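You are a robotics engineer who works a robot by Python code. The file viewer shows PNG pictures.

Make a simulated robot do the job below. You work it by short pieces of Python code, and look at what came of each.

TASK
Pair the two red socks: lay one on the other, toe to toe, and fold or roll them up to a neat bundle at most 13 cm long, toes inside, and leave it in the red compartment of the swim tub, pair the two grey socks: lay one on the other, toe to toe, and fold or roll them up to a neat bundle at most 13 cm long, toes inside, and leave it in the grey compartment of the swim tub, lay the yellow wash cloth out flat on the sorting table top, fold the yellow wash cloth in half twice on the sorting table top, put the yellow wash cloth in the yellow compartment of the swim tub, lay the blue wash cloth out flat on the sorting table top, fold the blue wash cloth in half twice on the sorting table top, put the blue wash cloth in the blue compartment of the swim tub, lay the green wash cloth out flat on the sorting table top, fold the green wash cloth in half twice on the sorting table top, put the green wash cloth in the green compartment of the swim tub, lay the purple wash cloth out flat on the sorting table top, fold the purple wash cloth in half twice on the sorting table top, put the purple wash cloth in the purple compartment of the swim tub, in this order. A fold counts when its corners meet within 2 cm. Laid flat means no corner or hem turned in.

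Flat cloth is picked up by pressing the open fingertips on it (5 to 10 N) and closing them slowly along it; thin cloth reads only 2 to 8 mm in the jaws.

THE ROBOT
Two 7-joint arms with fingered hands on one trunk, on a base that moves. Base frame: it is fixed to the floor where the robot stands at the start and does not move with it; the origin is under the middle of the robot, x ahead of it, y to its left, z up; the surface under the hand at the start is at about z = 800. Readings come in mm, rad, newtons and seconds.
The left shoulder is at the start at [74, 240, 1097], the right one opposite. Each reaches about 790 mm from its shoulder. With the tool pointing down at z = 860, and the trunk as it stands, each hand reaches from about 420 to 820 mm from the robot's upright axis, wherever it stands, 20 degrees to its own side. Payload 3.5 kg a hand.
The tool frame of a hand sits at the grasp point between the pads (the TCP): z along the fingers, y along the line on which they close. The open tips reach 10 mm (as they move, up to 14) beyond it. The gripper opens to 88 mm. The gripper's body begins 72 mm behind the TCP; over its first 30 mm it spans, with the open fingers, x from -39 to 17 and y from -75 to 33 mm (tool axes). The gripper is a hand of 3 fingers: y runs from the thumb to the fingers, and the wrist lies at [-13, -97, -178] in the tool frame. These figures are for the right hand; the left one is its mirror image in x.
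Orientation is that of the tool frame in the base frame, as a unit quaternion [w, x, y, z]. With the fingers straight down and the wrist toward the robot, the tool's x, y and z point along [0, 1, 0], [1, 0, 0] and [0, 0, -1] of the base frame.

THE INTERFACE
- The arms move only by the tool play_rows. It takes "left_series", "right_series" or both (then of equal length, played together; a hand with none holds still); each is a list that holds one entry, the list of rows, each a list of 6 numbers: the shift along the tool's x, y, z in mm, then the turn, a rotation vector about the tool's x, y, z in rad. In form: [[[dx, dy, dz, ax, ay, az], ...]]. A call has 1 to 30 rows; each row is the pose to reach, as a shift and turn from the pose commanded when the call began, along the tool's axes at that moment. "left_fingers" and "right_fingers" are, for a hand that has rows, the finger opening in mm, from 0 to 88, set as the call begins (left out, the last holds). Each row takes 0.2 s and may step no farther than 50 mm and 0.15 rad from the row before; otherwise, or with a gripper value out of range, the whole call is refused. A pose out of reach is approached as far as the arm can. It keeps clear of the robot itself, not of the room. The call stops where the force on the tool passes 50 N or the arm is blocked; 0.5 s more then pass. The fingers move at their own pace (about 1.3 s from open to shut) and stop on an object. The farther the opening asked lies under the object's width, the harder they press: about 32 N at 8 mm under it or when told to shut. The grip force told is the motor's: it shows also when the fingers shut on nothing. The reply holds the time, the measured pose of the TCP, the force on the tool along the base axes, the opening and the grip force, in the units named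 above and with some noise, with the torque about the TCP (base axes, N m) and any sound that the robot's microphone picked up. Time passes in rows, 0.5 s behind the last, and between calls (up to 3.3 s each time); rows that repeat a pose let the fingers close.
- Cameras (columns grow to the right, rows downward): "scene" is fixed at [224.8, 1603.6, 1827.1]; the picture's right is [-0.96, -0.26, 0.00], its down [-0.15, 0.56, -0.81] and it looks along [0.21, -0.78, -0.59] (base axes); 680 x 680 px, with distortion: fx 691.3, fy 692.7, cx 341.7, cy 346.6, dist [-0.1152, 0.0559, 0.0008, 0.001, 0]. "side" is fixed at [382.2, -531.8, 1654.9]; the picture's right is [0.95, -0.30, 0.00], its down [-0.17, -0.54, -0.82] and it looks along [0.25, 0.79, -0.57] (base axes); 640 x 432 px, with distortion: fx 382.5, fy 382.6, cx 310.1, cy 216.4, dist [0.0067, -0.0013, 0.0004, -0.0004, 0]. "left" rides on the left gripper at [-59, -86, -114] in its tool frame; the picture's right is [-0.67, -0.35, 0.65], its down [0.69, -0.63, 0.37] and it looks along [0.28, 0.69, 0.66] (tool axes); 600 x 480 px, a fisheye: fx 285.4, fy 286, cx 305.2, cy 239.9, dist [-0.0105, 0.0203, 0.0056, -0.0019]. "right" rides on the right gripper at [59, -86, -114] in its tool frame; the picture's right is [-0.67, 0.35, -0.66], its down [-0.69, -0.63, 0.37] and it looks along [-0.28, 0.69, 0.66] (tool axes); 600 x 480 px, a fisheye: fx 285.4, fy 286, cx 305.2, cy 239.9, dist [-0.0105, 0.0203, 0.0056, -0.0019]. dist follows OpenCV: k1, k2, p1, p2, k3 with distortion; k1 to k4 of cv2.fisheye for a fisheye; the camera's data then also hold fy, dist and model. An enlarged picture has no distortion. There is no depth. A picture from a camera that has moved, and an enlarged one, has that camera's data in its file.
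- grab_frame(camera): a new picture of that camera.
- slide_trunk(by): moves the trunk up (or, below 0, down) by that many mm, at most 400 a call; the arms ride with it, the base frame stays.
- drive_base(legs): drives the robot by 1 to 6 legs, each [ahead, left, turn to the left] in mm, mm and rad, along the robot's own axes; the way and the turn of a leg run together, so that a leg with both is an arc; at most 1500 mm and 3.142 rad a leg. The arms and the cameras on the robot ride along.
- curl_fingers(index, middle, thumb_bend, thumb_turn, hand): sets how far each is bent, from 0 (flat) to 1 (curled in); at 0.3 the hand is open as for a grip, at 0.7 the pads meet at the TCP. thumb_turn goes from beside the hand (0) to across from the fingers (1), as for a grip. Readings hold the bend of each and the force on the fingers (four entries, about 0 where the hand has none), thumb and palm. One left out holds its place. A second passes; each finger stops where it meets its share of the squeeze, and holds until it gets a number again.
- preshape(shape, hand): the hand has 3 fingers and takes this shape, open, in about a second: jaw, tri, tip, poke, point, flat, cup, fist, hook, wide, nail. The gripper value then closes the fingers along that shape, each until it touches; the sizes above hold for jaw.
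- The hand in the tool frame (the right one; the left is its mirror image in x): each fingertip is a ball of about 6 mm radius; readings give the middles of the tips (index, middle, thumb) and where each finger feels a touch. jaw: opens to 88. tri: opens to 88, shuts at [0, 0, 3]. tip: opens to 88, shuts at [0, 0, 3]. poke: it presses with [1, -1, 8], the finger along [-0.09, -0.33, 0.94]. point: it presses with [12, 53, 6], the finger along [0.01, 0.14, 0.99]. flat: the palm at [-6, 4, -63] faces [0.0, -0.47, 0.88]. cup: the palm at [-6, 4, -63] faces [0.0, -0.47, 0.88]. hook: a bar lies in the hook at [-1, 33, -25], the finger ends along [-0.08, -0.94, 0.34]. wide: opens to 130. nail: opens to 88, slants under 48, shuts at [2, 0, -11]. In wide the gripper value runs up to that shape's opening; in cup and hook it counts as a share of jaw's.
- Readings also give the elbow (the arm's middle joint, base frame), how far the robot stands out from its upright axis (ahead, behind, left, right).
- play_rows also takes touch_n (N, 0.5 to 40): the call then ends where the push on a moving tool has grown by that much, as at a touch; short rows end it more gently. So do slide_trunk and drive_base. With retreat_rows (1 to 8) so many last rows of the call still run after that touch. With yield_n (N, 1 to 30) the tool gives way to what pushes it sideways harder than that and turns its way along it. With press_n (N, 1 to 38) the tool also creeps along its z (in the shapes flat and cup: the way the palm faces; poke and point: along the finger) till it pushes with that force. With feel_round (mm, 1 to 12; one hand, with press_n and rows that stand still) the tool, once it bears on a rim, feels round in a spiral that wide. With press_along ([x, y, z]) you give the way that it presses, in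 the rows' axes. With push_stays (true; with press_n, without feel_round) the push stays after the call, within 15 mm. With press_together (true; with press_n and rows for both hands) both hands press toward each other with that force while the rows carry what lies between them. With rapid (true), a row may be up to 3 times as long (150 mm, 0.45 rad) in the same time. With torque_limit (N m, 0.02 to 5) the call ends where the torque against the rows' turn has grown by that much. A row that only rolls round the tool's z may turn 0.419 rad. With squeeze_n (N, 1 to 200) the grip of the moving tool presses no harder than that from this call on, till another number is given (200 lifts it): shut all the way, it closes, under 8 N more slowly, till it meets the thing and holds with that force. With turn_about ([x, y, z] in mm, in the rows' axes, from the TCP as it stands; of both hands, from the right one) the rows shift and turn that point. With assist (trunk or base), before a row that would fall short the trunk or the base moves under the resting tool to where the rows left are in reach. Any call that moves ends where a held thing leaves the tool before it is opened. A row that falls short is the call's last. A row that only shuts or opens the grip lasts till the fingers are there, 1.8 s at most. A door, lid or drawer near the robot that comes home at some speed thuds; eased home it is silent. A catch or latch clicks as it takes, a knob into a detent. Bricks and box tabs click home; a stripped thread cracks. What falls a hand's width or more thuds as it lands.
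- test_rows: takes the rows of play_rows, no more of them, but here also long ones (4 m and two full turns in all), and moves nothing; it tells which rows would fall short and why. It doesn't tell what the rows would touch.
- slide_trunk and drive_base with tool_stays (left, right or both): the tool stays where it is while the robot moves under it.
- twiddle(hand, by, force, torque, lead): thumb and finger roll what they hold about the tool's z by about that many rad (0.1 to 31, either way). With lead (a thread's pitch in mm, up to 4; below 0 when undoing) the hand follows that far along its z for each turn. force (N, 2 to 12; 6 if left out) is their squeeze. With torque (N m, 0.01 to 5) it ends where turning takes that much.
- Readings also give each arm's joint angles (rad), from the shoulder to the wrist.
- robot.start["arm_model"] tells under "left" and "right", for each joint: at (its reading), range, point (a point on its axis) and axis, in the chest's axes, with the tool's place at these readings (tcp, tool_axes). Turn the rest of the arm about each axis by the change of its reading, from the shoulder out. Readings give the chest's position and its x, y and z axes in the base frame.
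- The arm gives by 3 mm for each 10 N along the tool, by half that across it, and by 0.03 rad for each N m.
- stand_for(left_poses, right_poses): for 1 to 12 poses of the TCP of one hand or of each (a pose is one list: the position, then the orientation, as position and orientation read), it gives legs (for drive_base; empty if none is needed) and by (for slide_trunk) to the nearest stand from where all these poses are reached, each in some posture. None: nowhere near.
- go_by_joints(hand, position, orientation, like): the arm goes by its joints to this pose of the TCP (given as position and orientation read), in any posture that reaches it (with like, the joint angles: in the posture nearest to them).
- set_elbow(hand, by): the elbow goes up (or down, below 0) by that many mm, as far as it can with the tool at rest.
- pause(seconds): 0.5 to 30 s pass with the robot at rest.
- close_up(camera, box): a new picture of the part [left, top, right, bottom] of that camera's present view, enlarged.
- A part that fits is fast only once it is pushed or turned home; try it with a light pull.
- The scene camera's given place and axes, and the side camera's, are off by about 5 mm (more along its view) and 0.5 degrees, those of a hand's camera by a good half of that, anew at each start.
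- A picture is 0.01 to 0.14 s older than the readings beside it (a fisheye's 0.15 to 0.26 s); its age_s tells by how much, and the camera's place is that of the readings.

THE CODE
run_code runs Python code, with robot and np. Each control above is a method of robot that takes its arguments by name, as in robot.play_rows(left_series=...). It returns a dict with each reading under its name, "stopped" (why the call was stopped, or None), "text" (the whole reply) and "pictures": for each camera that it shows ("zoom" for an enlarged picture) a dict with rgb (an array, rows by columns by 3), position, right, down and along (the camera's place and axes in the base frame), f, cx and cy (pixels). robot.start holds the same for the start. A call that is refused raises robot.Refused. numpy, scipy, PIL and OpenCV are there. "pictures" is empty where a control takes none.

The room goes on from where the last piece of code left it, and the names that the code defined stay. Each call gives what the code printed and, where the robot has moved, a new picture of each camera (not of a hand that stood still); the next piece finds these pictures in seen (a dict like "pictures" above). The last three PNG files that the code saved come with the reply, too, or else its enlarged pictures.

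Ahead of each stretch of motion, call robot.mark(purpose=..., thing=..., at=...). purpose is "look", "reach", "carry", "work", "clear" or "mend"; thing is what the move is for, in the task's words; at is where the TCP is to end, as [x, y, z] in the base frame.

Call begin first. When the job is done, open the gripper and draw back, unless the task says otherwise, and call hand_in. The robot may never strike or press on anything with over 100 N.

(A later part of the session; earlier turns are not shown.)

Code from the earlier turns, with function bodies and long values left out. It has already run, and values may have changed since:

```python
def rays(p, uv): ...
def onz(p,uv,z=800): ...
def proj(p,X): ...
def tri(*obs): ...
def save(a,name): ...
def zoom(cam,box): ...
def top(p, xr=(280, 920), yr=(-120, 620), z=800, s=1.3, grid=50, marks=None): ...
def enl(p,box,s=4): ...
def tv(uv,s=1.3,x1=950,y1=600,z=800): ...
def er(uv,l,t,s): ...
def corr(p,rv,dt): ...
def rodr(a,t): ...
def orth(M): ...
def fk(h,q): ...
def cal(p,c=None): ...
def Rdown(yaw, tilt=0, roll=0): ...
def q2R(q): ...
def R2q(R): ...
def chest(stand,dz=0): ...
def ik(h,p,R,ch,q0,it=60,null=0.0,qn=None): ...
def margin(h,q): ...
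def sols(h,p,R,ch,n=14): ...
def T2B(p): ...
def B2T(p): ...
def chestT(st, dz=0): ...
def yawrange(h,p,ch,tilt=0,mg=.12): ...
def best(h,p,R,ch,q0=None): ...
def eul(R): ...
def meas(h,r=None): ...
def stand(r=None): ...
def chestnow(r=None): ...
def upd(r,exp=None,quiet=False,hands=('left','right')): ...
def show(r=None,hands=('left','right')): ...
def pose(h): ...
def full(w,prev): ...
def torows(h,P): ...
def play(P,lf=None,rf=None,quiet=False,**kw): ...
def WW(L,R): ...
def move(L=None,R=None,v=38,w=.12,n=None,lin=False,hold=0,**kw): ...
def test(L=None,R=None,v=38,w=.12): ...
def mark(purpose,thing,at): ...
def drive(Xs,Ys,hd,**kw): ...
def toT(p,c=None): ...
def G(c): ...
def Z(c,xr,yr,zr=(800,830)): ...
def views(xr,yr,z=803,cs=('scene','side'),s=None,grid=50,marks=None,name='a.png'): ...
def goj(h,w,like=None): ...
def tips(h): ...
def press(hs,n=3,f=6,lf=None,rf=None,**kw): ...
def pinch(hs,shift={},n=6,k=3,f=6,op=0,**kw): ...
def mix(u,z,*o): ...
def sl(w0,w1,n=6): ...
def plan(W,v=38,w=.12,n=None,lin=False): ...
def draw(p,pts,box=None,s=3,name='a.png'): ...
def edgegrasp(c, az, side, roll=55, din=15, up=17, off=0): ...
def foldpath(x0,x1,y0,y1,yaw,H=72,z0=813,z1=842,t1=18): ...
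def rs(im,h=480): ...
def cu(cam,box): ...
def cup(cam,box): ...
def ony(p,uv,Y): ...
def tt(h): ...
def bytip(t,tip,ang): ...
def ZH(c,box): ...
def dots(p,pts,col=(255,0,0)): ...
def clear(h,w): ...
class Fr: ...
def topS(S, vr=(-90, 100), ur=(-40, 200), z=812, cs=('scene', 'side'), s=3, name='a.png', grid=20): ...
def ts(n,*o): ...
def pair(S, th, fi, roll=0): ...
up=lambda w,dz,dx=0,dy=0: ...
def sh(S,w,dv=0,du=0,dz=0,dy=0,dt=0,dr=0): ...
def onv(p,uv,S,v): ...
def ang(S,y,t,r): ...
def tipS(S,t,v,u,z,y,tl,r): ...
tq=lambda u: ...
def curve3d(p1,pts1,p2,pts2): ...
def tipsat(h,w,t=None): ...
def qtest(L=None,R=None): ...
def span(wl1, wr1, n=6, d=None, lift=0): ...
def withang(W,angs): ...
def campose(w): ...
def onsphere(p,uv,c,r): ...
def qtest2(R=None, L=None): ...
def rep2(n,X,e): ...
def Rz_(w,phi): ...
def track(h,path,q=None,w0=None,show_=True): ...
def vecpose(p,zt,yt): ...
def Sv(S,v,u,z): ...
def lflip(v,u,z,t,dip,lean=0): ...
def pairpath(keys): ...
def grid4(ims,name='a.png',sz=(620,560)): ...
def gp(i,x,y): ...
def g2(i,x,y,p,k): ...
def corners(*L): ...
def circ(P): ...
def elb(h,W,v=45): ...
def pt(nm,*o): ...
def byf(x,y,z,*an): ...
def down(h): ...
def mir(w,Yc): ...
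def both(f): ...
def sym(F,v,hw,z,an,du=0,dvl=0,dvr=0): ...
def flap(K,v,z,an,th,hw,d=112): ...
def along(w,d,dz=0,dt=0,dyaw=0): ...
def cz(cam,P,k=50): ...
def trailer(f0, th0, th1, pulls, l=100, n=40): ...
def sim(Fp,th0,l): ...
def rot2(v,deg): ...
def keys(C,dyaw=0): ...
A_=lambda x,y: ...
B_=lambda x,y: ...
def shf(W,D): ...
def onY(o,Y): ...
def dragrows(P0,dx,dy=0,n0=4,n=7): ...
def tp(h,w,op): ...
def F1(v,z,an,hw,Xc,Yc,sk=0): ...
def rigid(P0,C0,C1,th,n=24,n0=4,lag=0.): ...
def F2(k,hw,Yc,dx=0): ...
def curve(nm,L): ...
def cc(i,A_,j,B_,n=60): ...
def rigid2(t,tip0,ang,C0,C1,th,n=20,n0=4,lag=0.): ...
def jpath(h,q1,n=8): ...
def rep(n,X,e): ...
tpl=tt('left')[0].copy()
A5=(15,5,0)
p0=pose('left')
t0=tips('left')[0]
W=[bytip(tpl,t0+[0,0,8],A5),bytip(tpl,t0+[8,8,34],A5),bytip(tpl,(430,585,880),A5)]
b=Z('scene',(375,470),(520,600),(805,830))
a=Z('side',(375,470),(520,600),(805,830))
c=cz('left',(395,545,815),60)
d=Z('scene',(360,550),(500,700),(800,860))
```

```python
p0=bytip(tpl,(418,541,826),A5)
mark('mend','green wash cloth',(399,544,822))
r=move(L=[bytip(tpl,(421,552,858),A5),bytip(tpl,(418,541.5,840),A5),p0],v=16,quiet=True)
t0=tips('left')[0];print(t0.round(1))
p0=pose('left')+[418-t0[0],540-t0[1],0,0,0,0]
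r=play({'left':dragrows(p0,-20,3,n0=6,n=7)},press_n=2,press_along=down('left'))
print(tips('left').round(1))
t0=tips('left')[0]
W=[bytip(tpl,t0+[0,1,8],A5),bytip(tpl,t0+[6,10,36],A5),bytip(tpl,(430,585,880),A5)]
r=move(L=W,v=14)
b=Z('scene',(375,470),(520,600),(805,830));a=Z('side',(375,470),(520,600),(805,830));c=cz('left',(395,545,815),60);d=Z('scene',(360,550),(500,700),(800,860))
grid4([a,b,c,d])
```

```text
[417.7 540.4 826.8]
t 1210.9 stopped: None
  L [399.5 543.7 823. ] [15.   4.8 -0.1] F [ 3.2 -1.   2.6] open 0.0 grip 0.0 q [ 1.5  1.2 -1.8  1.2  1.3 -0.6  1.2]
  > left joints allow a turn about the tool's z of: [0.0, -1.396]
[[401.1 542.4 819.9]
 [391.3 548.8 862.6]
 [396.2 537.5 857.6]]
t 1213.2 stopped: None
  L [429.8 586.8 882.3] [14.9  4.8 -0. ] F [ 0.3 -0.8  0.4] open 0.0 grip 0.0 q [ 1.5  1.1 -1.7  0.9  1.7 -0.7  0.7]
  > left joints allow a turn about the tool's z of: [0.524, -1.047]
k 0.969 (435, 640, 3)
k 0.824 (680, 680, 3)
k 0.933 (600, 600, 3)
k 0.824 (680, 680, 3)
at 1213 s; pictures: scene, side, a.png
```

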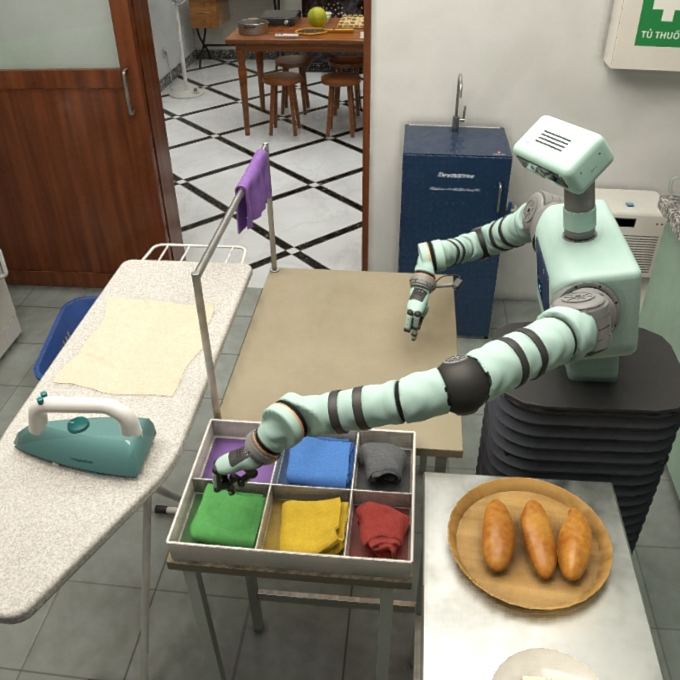

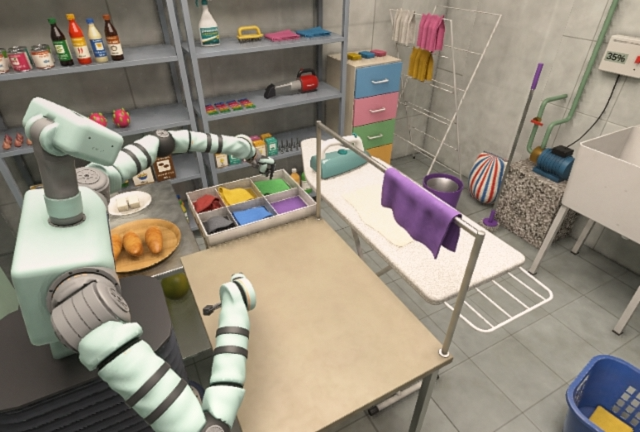

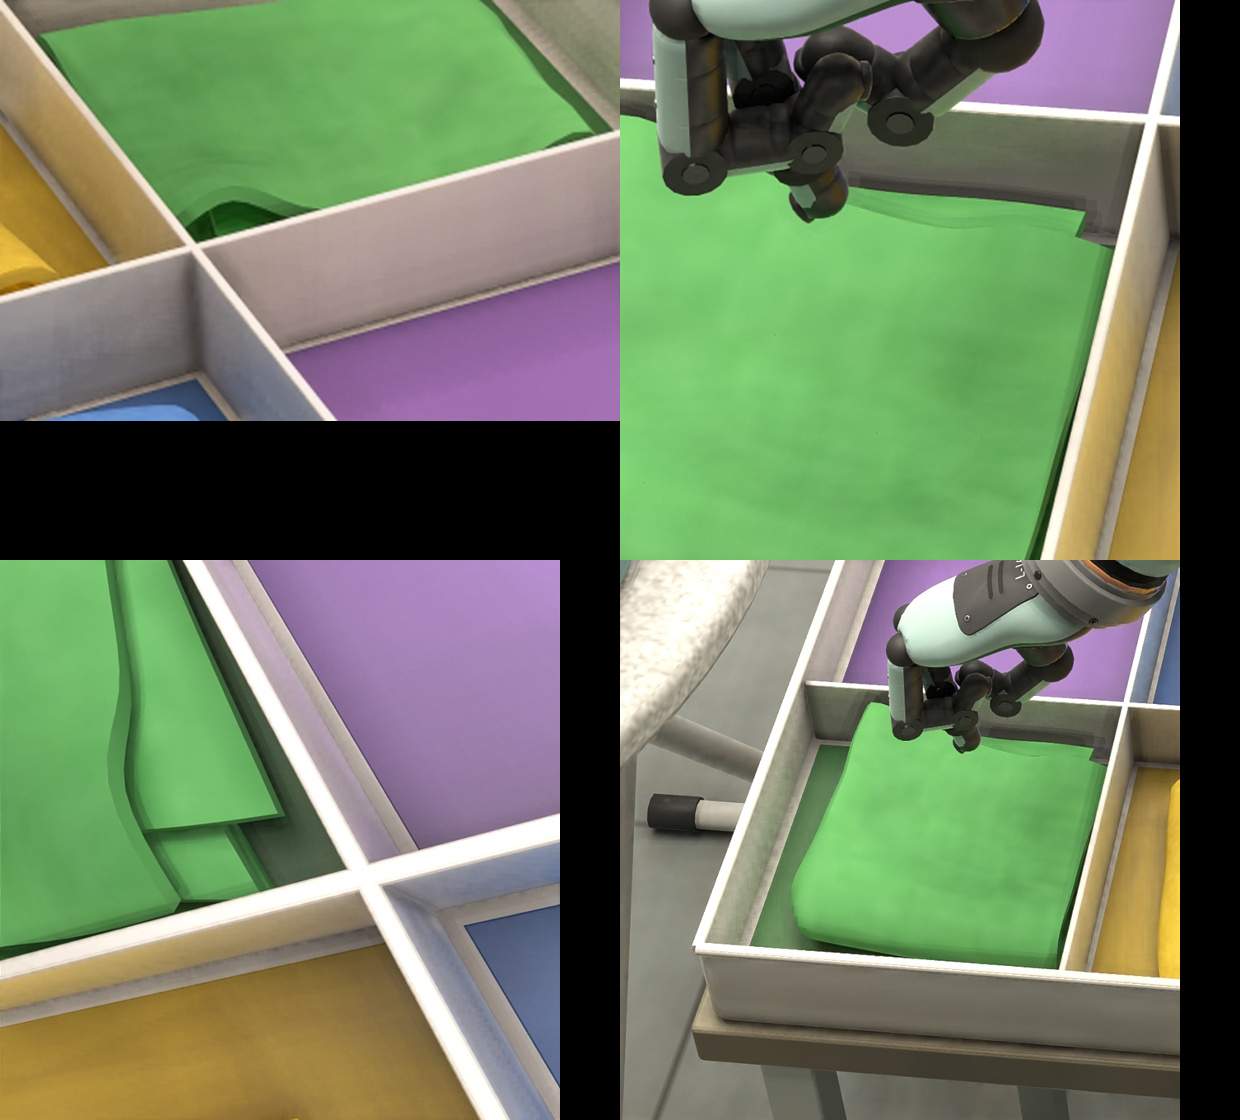

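```python
print('cross',tri(gp(0,194,247),gp(1,1151,119),gp(2,362,877)))
P0=corners((gp(1,1113,247),gp(2,177,904),gp(0,178,222)),(gp(1,1085,212),gp(2,278,813)))
print(tri(gp(2,177,904),gp(0,178,222)),tri(gp(2,177,904),gp(1,1113,247)))
print('T3',onz(*gp(2,255,895),815).round(),'T4',onz(*gp(2,272,890),809).round(),'ruck',tri(gp(0,232,187),gp(2,113,770)))
```

```text
cross (array([373.9, 527.4, 838.8]), [0.3, 0.3, 0.4])
T1 [378.5 556.2 829.1] [0.6, 0.8, 1.4]
T2 [388.5 537.8 818.5] [0.0, 0.0]
{'12': (23, 21)}
(array([378.8, 556.4, 828.9]), [1.1, 1.1]) (array([377.8, 556.5, 829.4]), [0.0, 0.0])
T3 [378. 548. 815.] T4 [379. 546. 809.] ruck (array([397.6, 556.6, 835.2]), [1.2, 1.2])
at 1213 s; pictures: none, as the robot has not moved
```

```python
for uv in [(250,745),(220,675),(195,620),(175,572)]: print('T2 hem',onz(*gp(2,*uv),819).round(),onz(*gp(2,*uv),822).round())
for uv in [(113,770),(122,690),(112,600)]: print('T1 hem',onz(*gp(2,*uv),835 if uv[1]>750 else 828).round())
print('T3 end',onz(*gp(2,228,828),815).round(),'T4 end',onz(*gp(2,242,826),809).round())
for uv in [(1000,203),(930,194),(860,188)]: print(onz(*gp(1,*uv),819).round())
print(cc(1,[(1040,207),(1000,203),(930,194),(860,188)],2,[(278,813),(250,745),(220,675),(195,620),(172,562)]).round())
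```

```text
T2 hem [400. 537. 819.] [399. 536. 822.]
T2 hem [413. 536. 819.] [412. 535. 822.]
T2 hem [425. 535. 819.] [424. 535. 822.]
T2 hem [436. 535. 819.] [434. 534. 822.]
T1 hem [399. 557. 835.]
T1 hem [414. 552. 828.]
T1 hem [432. 546. 828.]
T3 end [389. 547. 815.] T4 end [390. 546. 809.]
[408. 537. 819.]
[424. 536. 819.]
[440. 536. 819.]
[[399. 537. 818.   0.]
 [408. 536. 818.   0.]
 [425. 536. 818.   0.]
 [440. 535. 817.   1.]]
at 1213 s; pictures: none, as the robot has not moved
```

```python
p0=bytip(tpl,(418,540.5,824),A5)
mark('mend','green wash cloth',(406,540,818))
r=move(L=[bytip(tpl,(421,552,858),A5),bytip(tpl,(418,541.5,840),A5),p0],v=16,quiet=True)
t0=tips('left')[0];print(t0.round(1))
p0=pose('left')+[418-t0[0],540-t0[1],-3,0,0,0]
r=play({'left':dragrows(p0,-13,0,n0=6,n=6)},press_n=1.5,press_along=down('left'))
print(tips('left').round(1))
t0=tips('left')[0]
W=[bytip(tpl,t0+[0,0,8],A5),bytip(tpl,t0+[5,6,36],A5),bytip(tpl,(430,585,880),A5)]
r=move(L=W,v=14)
b=Z('scene',(375,470),(520,600),(805,830));a=Z('side',(375,470),(520,600),(805,830));c=cz('left',(395,545,815),60);d=Z('scene',(360,550),(500,700),(800,860))
grid4([a,b,c,d])
```

```text
[420.  539.8 823.5]
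t 1217.8 stopped: None
  L [402.5 541.9 819.8] [15.1  4.6 -0. ] F [2.4 0.6 1.6] open 0.0 grip 0.1 q [ 1.5  1.1 -1.8  1.1  1.3 -0.6  1.2]
  > left joints allow a turn about the tool's z of: [0.0, -1.396]
[[401.3 540.2 817.3]
 [394.5 547.  859.4]
 [398.5 534.9 854.8]]
t 1220.0 stopped: None
  L [429.7 587.2 881.6] [14.8  4.8 -0. ] F [ 0.2  0.8 -1.3] open 0.0 grip 0.0 q [ 1.5  1.1 -1.7  0.9  1.7 -0.7  0.7]
  > left joints allow a turn about the tool's z of: [0.524, -1.047]
k 0.969 (435, 640, 3)
k 0.824 (680, 680, 3)
k 0.933 (600, 600, 3)
k 0.824 (680, 680, 3)
at 1220 s; pictures: scene, side, a.png
```

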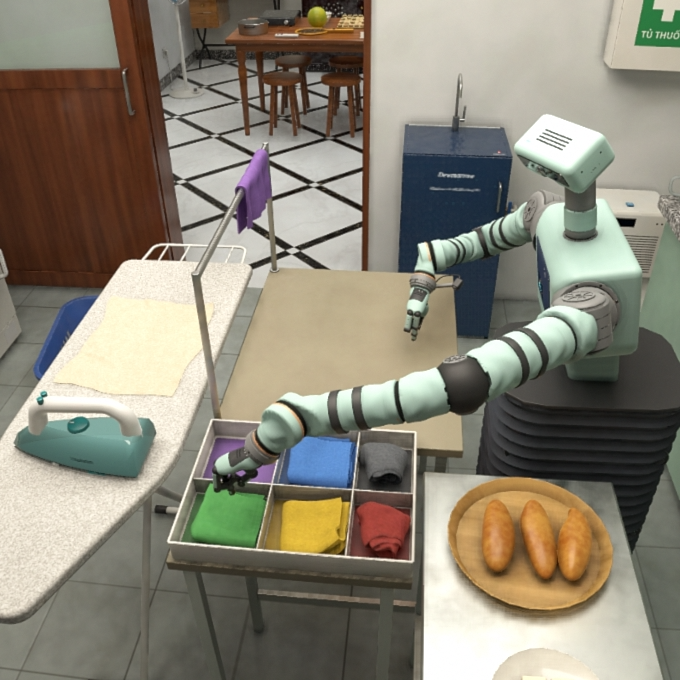

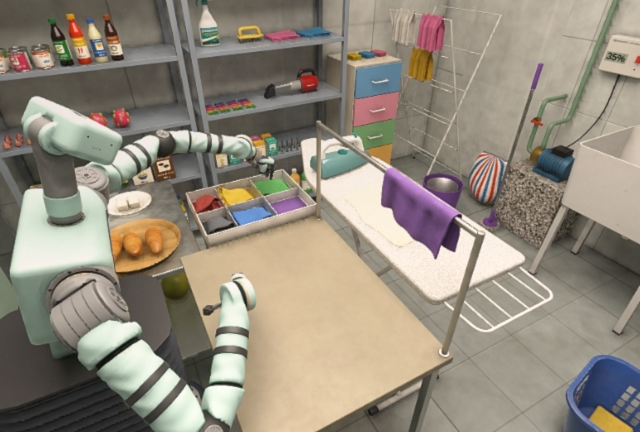

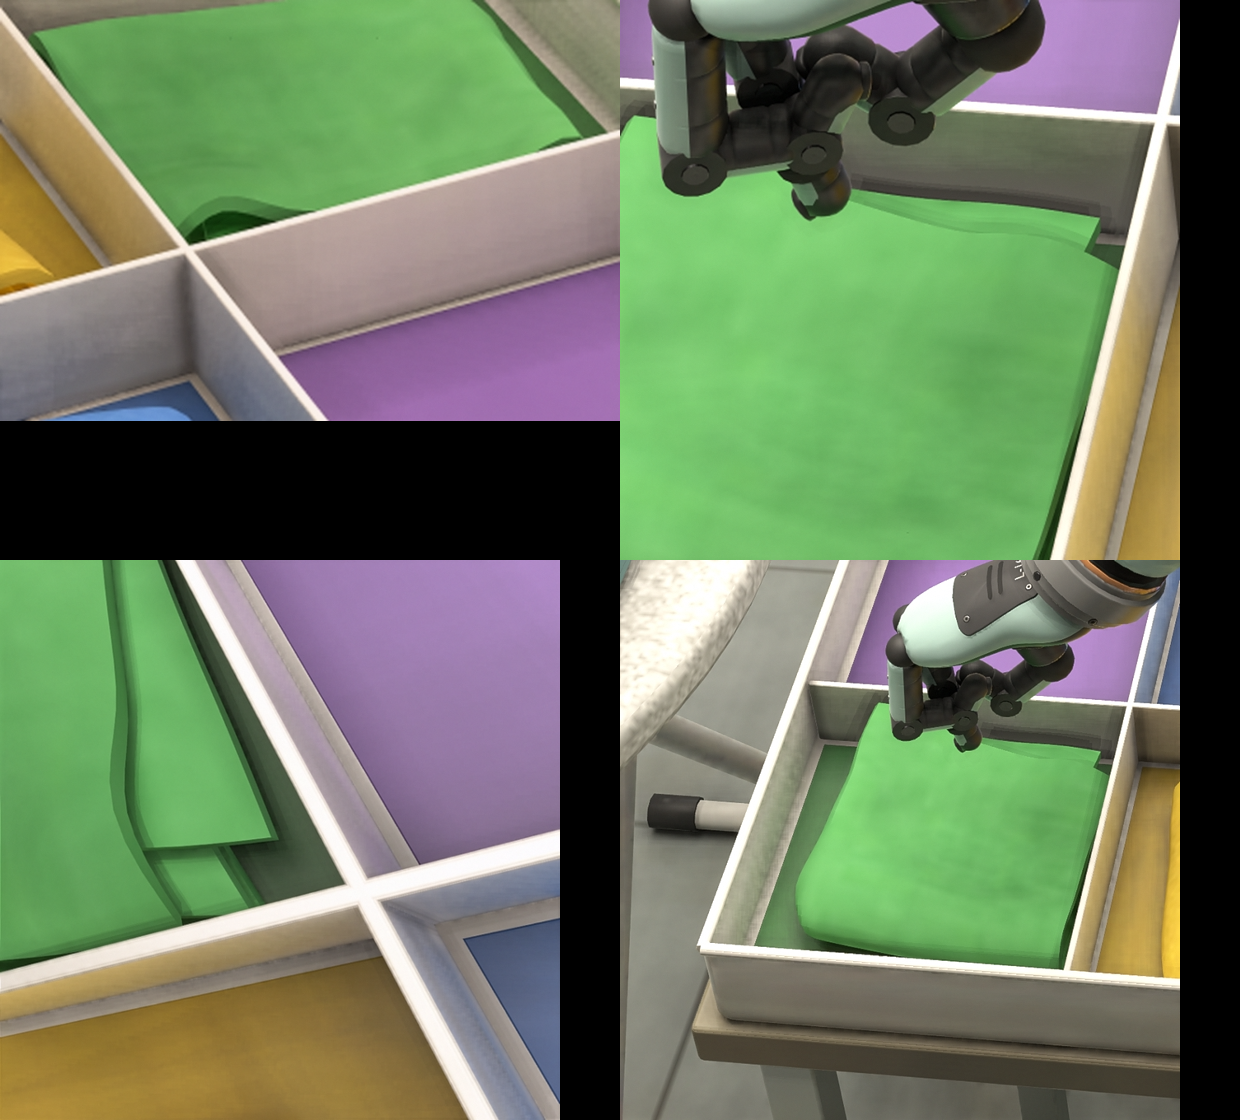

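```python
b=Z('scene',(450,530),(520,680),(805,845));a=Z('side',(450,530),(520,640),(805,845));c=cz('left',(490,545,830),40);d=cz('right',(470,560,835),14)
KS=[.969,.824,.933,.933]
grid4([a,b,c,d])
```

```text
k 0.969 (435, 640, 3)
k 0.824 (680, 680, 3)
k 0.933 (600, 600, 3)
k 0.933 (600, 600, 3)
at 1220 s; pictures: a.png
```

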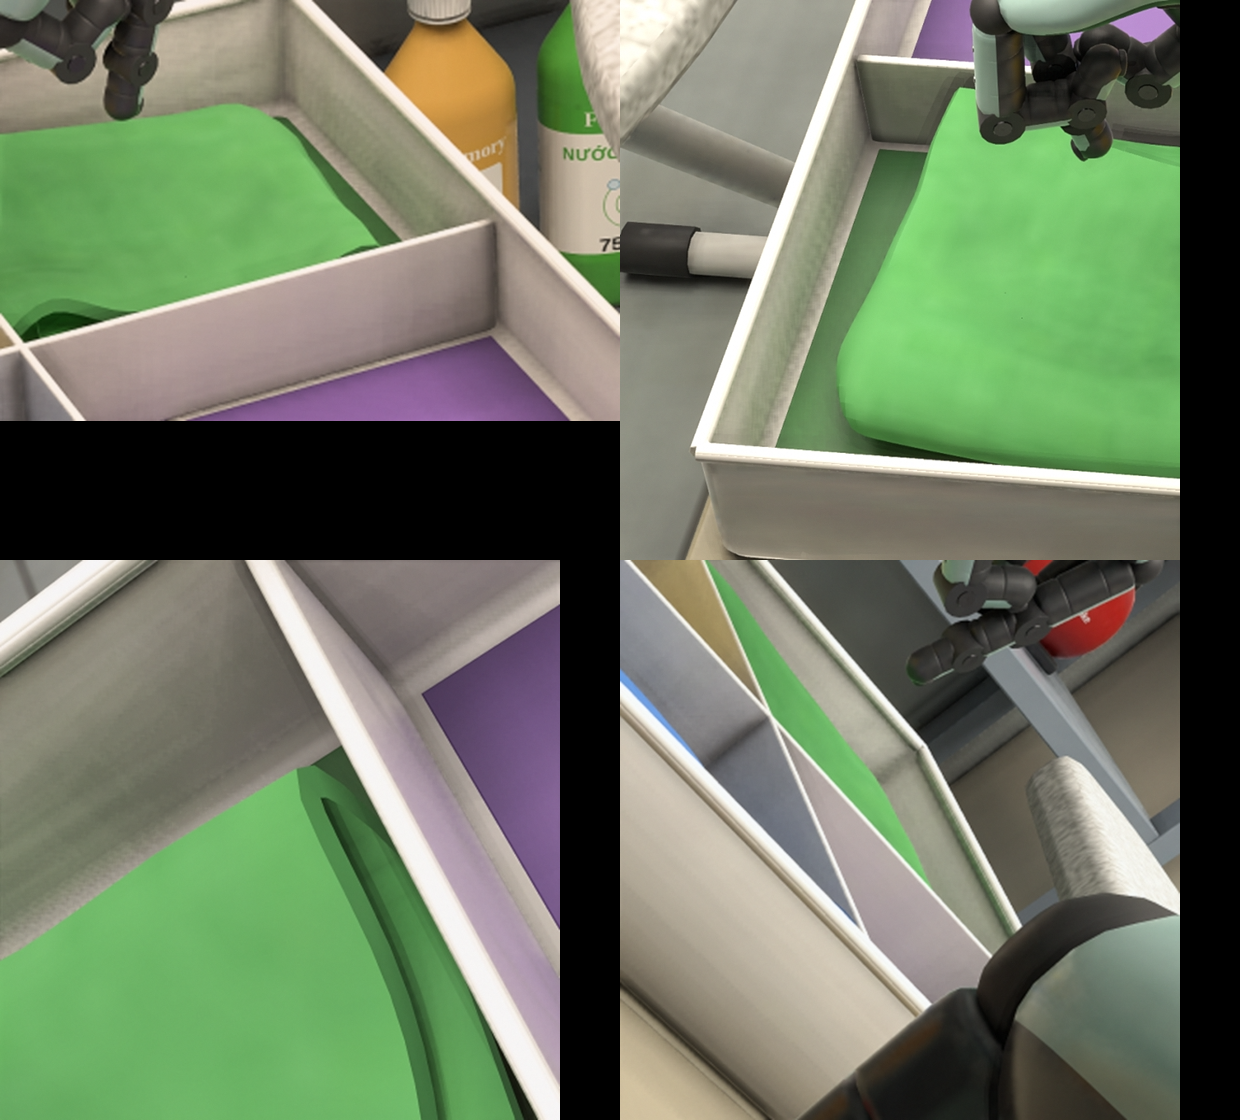

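```python
print(tri(gp(1,962,88),gp(2,298,768)),tri(gp(0,375,243),gp(2,298,768)))
for uv in [(378,832),(345,790),(400,940),(425,1050)]: print(uv,onY(gp(2,*uv),535).round(),onY(gp(2,*uv),540).round())
for uv in [(935,140),(905,220),(870,290),(838,360)]: print('far edge',onz(*gp(1,*uv),826).round())
print('far wall',pt('fr',gp(0,490,222),gp(1,857,58)))
for w in [(470,552,840,15,5,0),(495,552,826,15,5,0),(495,552,826,25,12,0)]:
    print(qtest2(L=[bytip(tpl,w[:3],w[3:])]))
```

```text
(array([490.1, 536.1, 838. ]), [0.7, 0.7]) (array([491.2, 535.9, 836.6]), [0.8, 0.8])
(378, 832) [494. 535. 817.] [519. 540. 788.]
(345, 790) [497. 535. 824.] [522. 540. 795.]
(400, 940) [466. 535. 835.] [486. 540. 808.]
(425, 1050) [445. 535. 847.] [461. 540. 823.]
far edge [497. 549. 826.]
far edge [497. 581. 826.]
far edge [501. 609. 826.]
far edge [503. 636. 826.]
fr [526. 528. 838.] [0.2, 0.2]
far wall [525.9 527.6 838. ]
every row is in reach
left hand would fall short: row 1 (row 1: the arm is stretched; short by 34.0 mm and 0.0 rad; the last pose is in reach with the trunk moved by -150.0 mm; with assist the robot looks for a place from which the rows are in reach)
left hand would fall short: row 1 (row 1: the arm is stretched; short by 9.0 mm and 0.017 rad; the last pose is in reach with the trunk moved by -100.0 mm; with assist the robot looks for a place from which the rows are in reach)
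at 1220 s; pictures: scene, side
```

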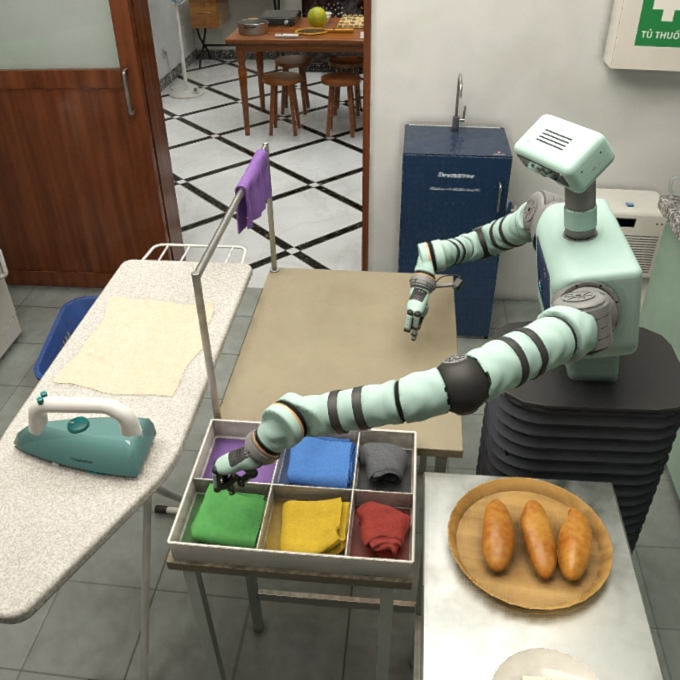

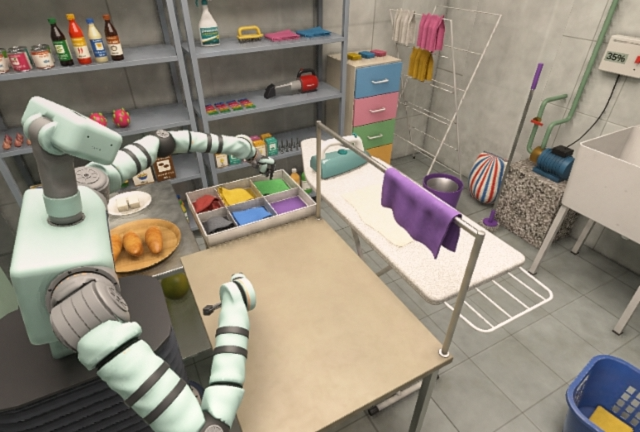

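```python
mark('mend','green wash cloth',(504,546,824))
r=drive(-248,112,0)
A6=(10,17,0)
W=[bytip(tpl,(474,556,866),A6),bytip(tpl,(484,546,847),A6)]
W2=[bytip(tpl,(486,546,840.5),A6),bytip(tpl,(493,546,837),A6),bytip(tpl,(500,546,831),A6),bytip(tpl,(504,546,824),A6)]
t=qtest2(L=W+W2);print(t);assert 'every row' in t
r=move(L=W,v=14)
print(tips('left').round(1),B2T(r['left_elbow']).round())
b=Z('scene',(375,530),(520,640),(805,845));a=Z('side',(375,530),(520,640),(805,845));c=cz('left',(450,545,825),110)
grid4([a,b,c])
```

```text
t 1221.4 stopped: None
  L [458.  588.  880.8] [14.7  4.7  0.1] F [ 0.9  0.3 -0.8] open 0.0 grip 0.2 q [ 1.5  1.1 -1.7  0.9  1.7 -0.7  0.7]
  R [136.7  43.3 854.8] [69.7 16.   0.1] F [-0.  -0.6  0. ] open 0.0 grip 0.0 q [ 0.5  0.9 -0.5  2.3  1.4 -1.1  0.2]
stand [-248.4  119.4   -0.3]
every row is in reach
t 1223.1 stopped: None
  L [482.3 546.7 850.9] [10.  17.  -0.1] F [-0.3  0.5  0.6] open 0.0 grip 0.1 q [ 1.4  1.1 -1.7  1.   1.1 -0.4  1.2]
  > left joints allow a turn about the tool's z of: [0.0, -1.222]
[[483.4 544.8 848.7]
 [466.6 551.1 888.2]
 [470.5 538.9 883.9]] [  70.  548. 1110.]
k 0.969 (435, 640, 3)
k 0.824 (680, 680, 3)
k 0.933 (600, 600, 3)
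at 1223 s; pictures: scene, right, left, side, a.png
```

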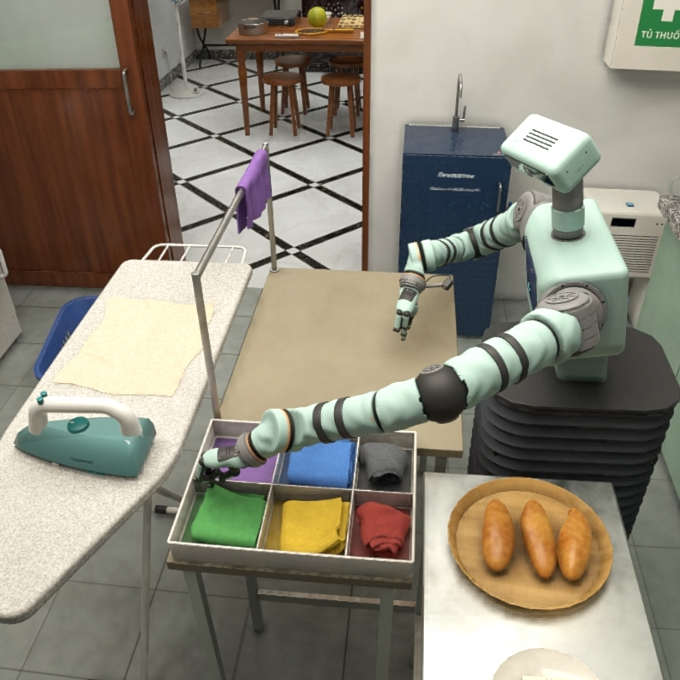

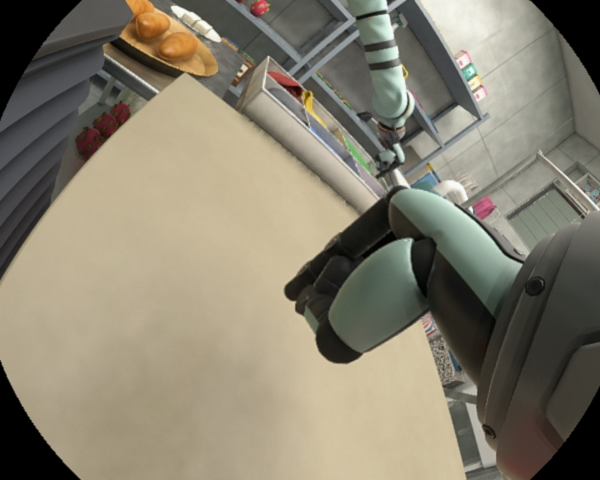

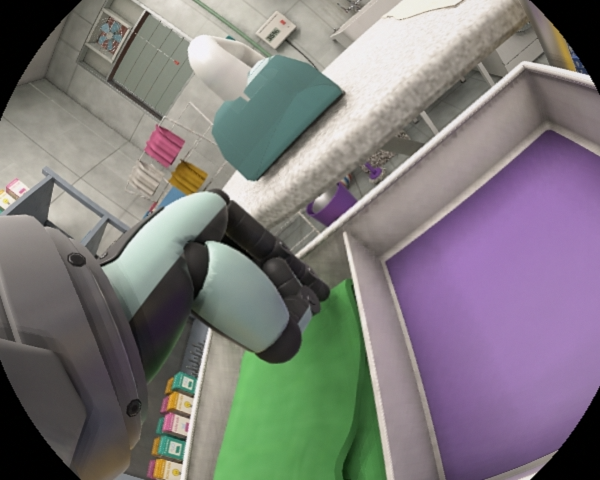

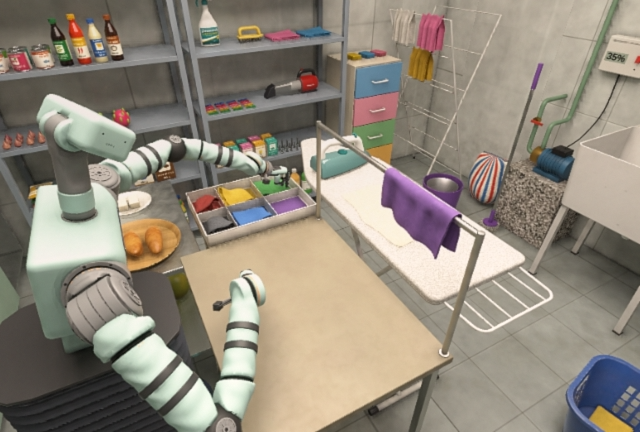

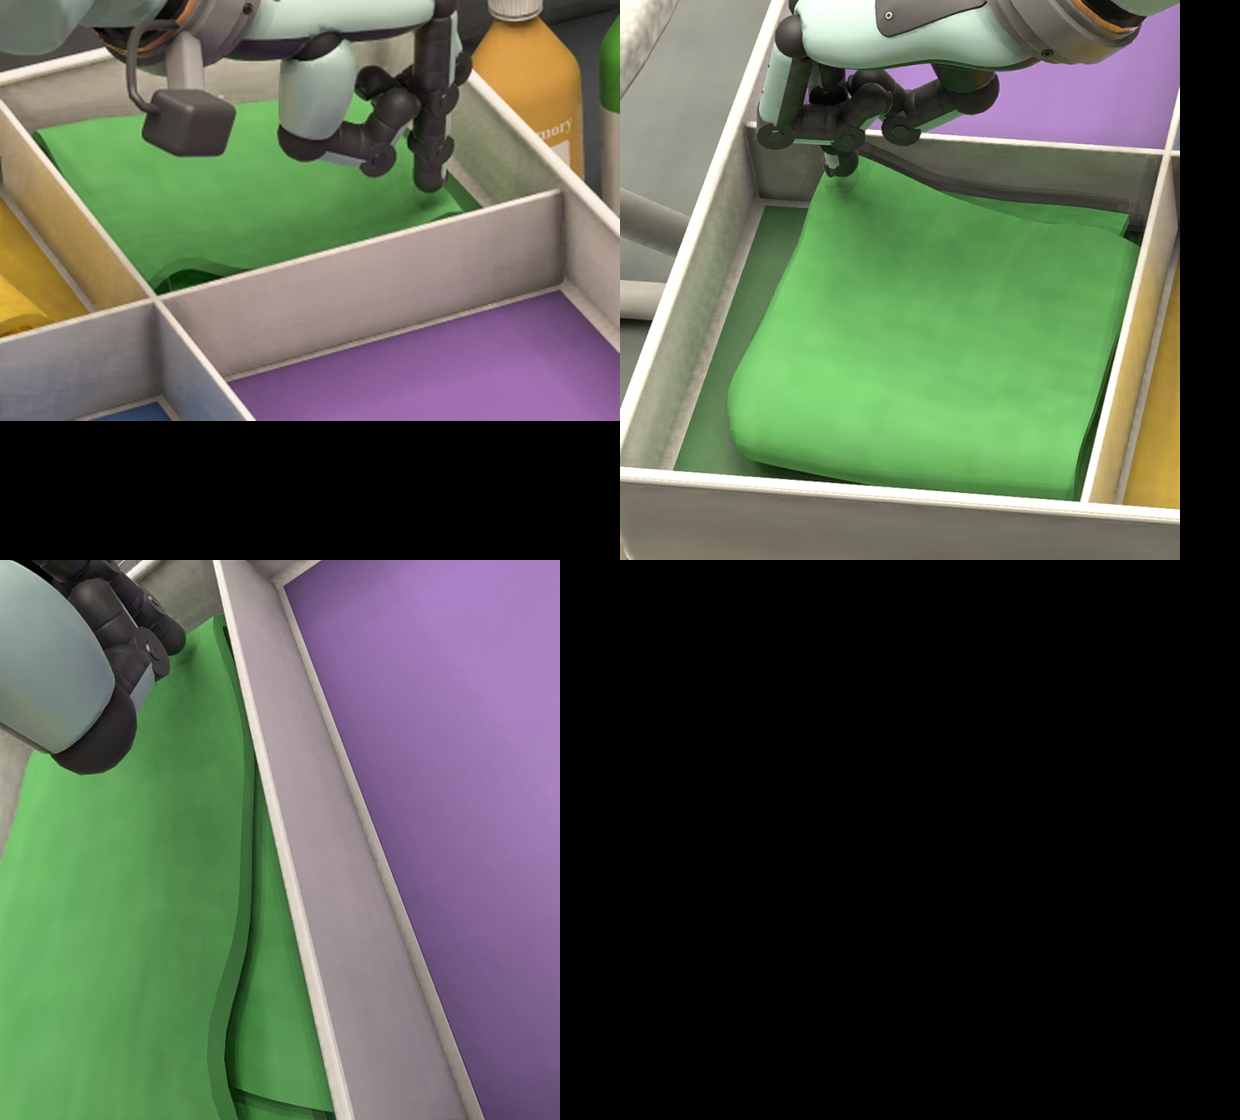

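```python
print(tri(gp(0,430,178),gp(1,842,163),gp(2,175,640)))
W2=[bytip(tpl,(486,544.5,837.5),A6),bytip(tpl,(493,544.5,834.5),A6),bytip(tpl,(500,544.5,829),A6),bytip(tpl,(504,544.5,823),A6)]
r=move(L=W2,v=4)
print(tips('left').round(1))
b=Z('scene',(375,530),(520,640),(805,845));a=Z('side',(375,530),(520,640),(805,845));c=cz('left',(450,545,825),110)
grid4([a,b,c])
```

```text
(array([485. , 547.1, 844.3]), [0.5, 0.4, 0.7])
t 1226.2 stopped: None
  L [502.9 546.2 824.5] [10.  16.9 -0. ] F [ 0.7 -0.   0.2] open 0.0 grip 0.1 q [ 1.4  0.9 -1.7  0.7  1.3 -0.3  0.9]
  > left joints allow a turn about the tool's z of: [0.0, 0.0]
[[504.  544.2 822.3]
 [487.2 550.5 861.8]
 [491.2 538.3 857.5]]
k 0.969 (435, 640, 3)
k 0.824 (680, 680, 3)
k 0.933 (600, 600, 3)
at 1226 s; pictures: scene, left, side, a.png
```

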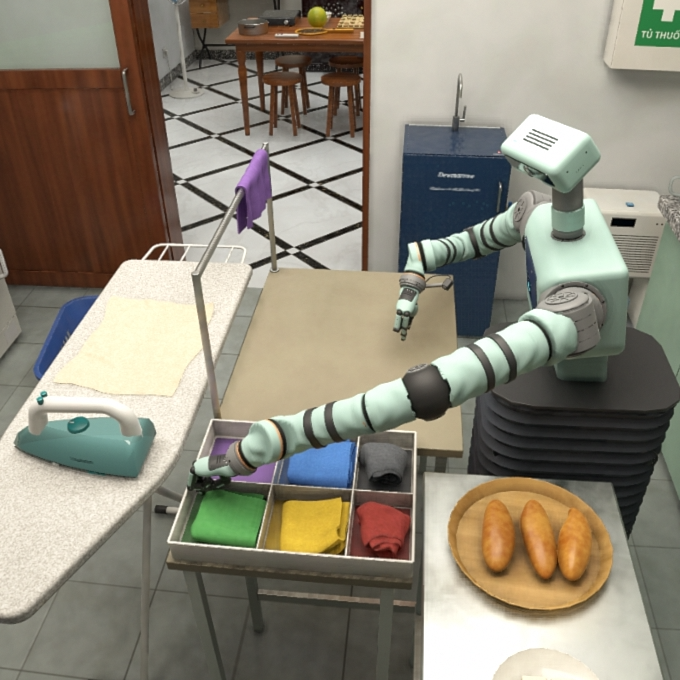

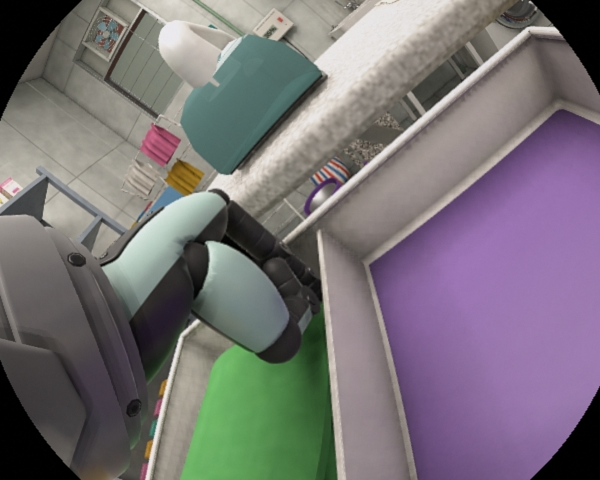

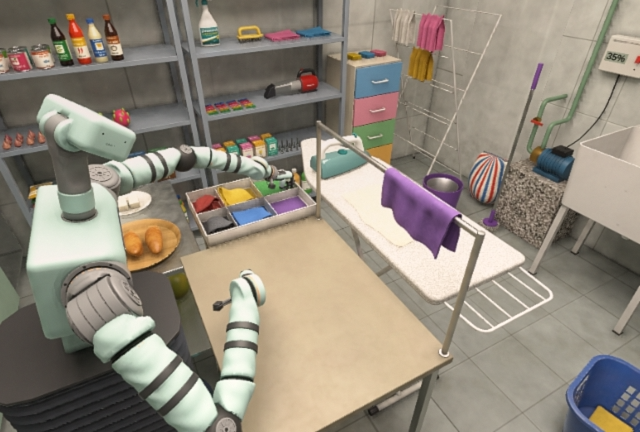

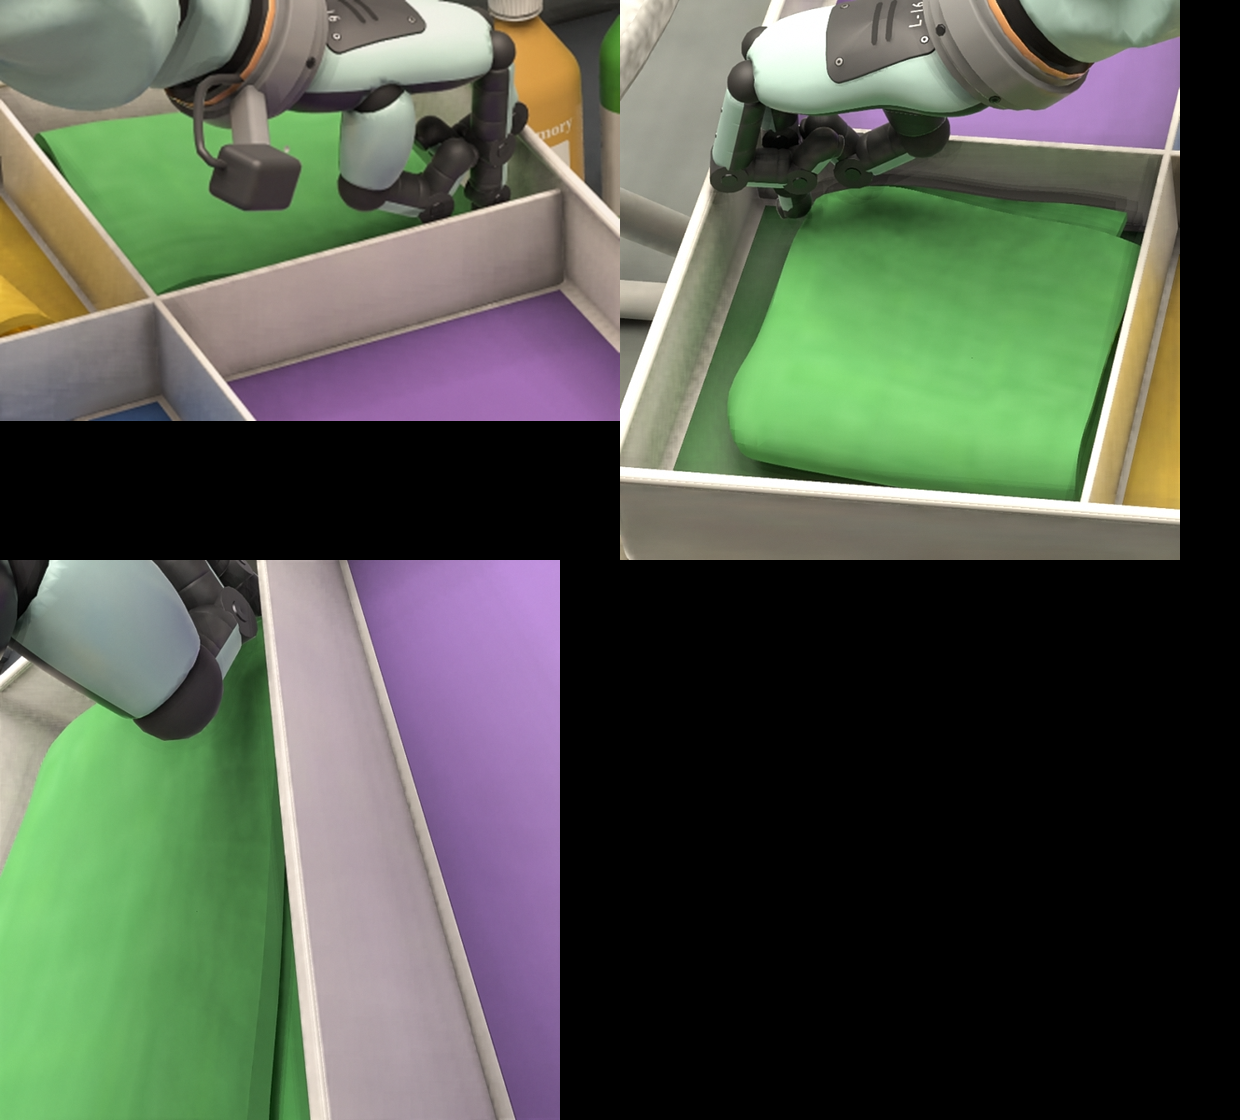

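```python
show()
```

```text
t 1226.2 stopped: None
  L [502.9 546.2 824.5] [10.  16.9 -0. ] F [ 0.7 -0.   0.2] open 0.0 grip 0.1 q [ 1.4  0.9 -1.7  0.7  1.3 -0.3  0.9]
  R [135.8  43.5 855.2] [69.8 16.   0.1] F [-0.2 -0.3  0.3] open 0.0 grip 0.2 q [ 0.5  0.9 -0.6  2.3  1.4 -1.1  0.2]
  > left joints allow a turn about the tool's z of: [0.0, 0.0]
at 1226 s; pictures: none, as the robot has not moved
```

```python
w1=bytip(tpl,(502,546,858),(11,14,0));w2=bytip(tpl,(430,585,880),(15,5,0))
mark('clear','green wash cloth',w2)
r=move(L=[w1,w2],v=22,hold=2)
b=Z('scene',(375,470),(520,600),(805,830));a=Z('side',(375,470),(520,600),(805,830));c=cz('left',(395,545,815),60);d=G('left')
grid4([a,b,c,d])
```

```text
t 1228.7 stopped: None
  L [429.8 587.6 883.4] [15.   5.3  0.3] F [0.4 0.  0.2] open 0.0 grip 0.1 q [ 1.6  1.3 -1.7  1.1  1.6 -0.6  0.9]
  > left joints allow a turn about the tool's z of: [0.0, -1.396]
k 0.969 (435, 640, 3)
k 0.824 (680, 680, 3)
k 0.933 (600, 600, 3)
k 1.033 (480, 600, 3)
at 1229 s; pictures: scene, left, side, a.png
```

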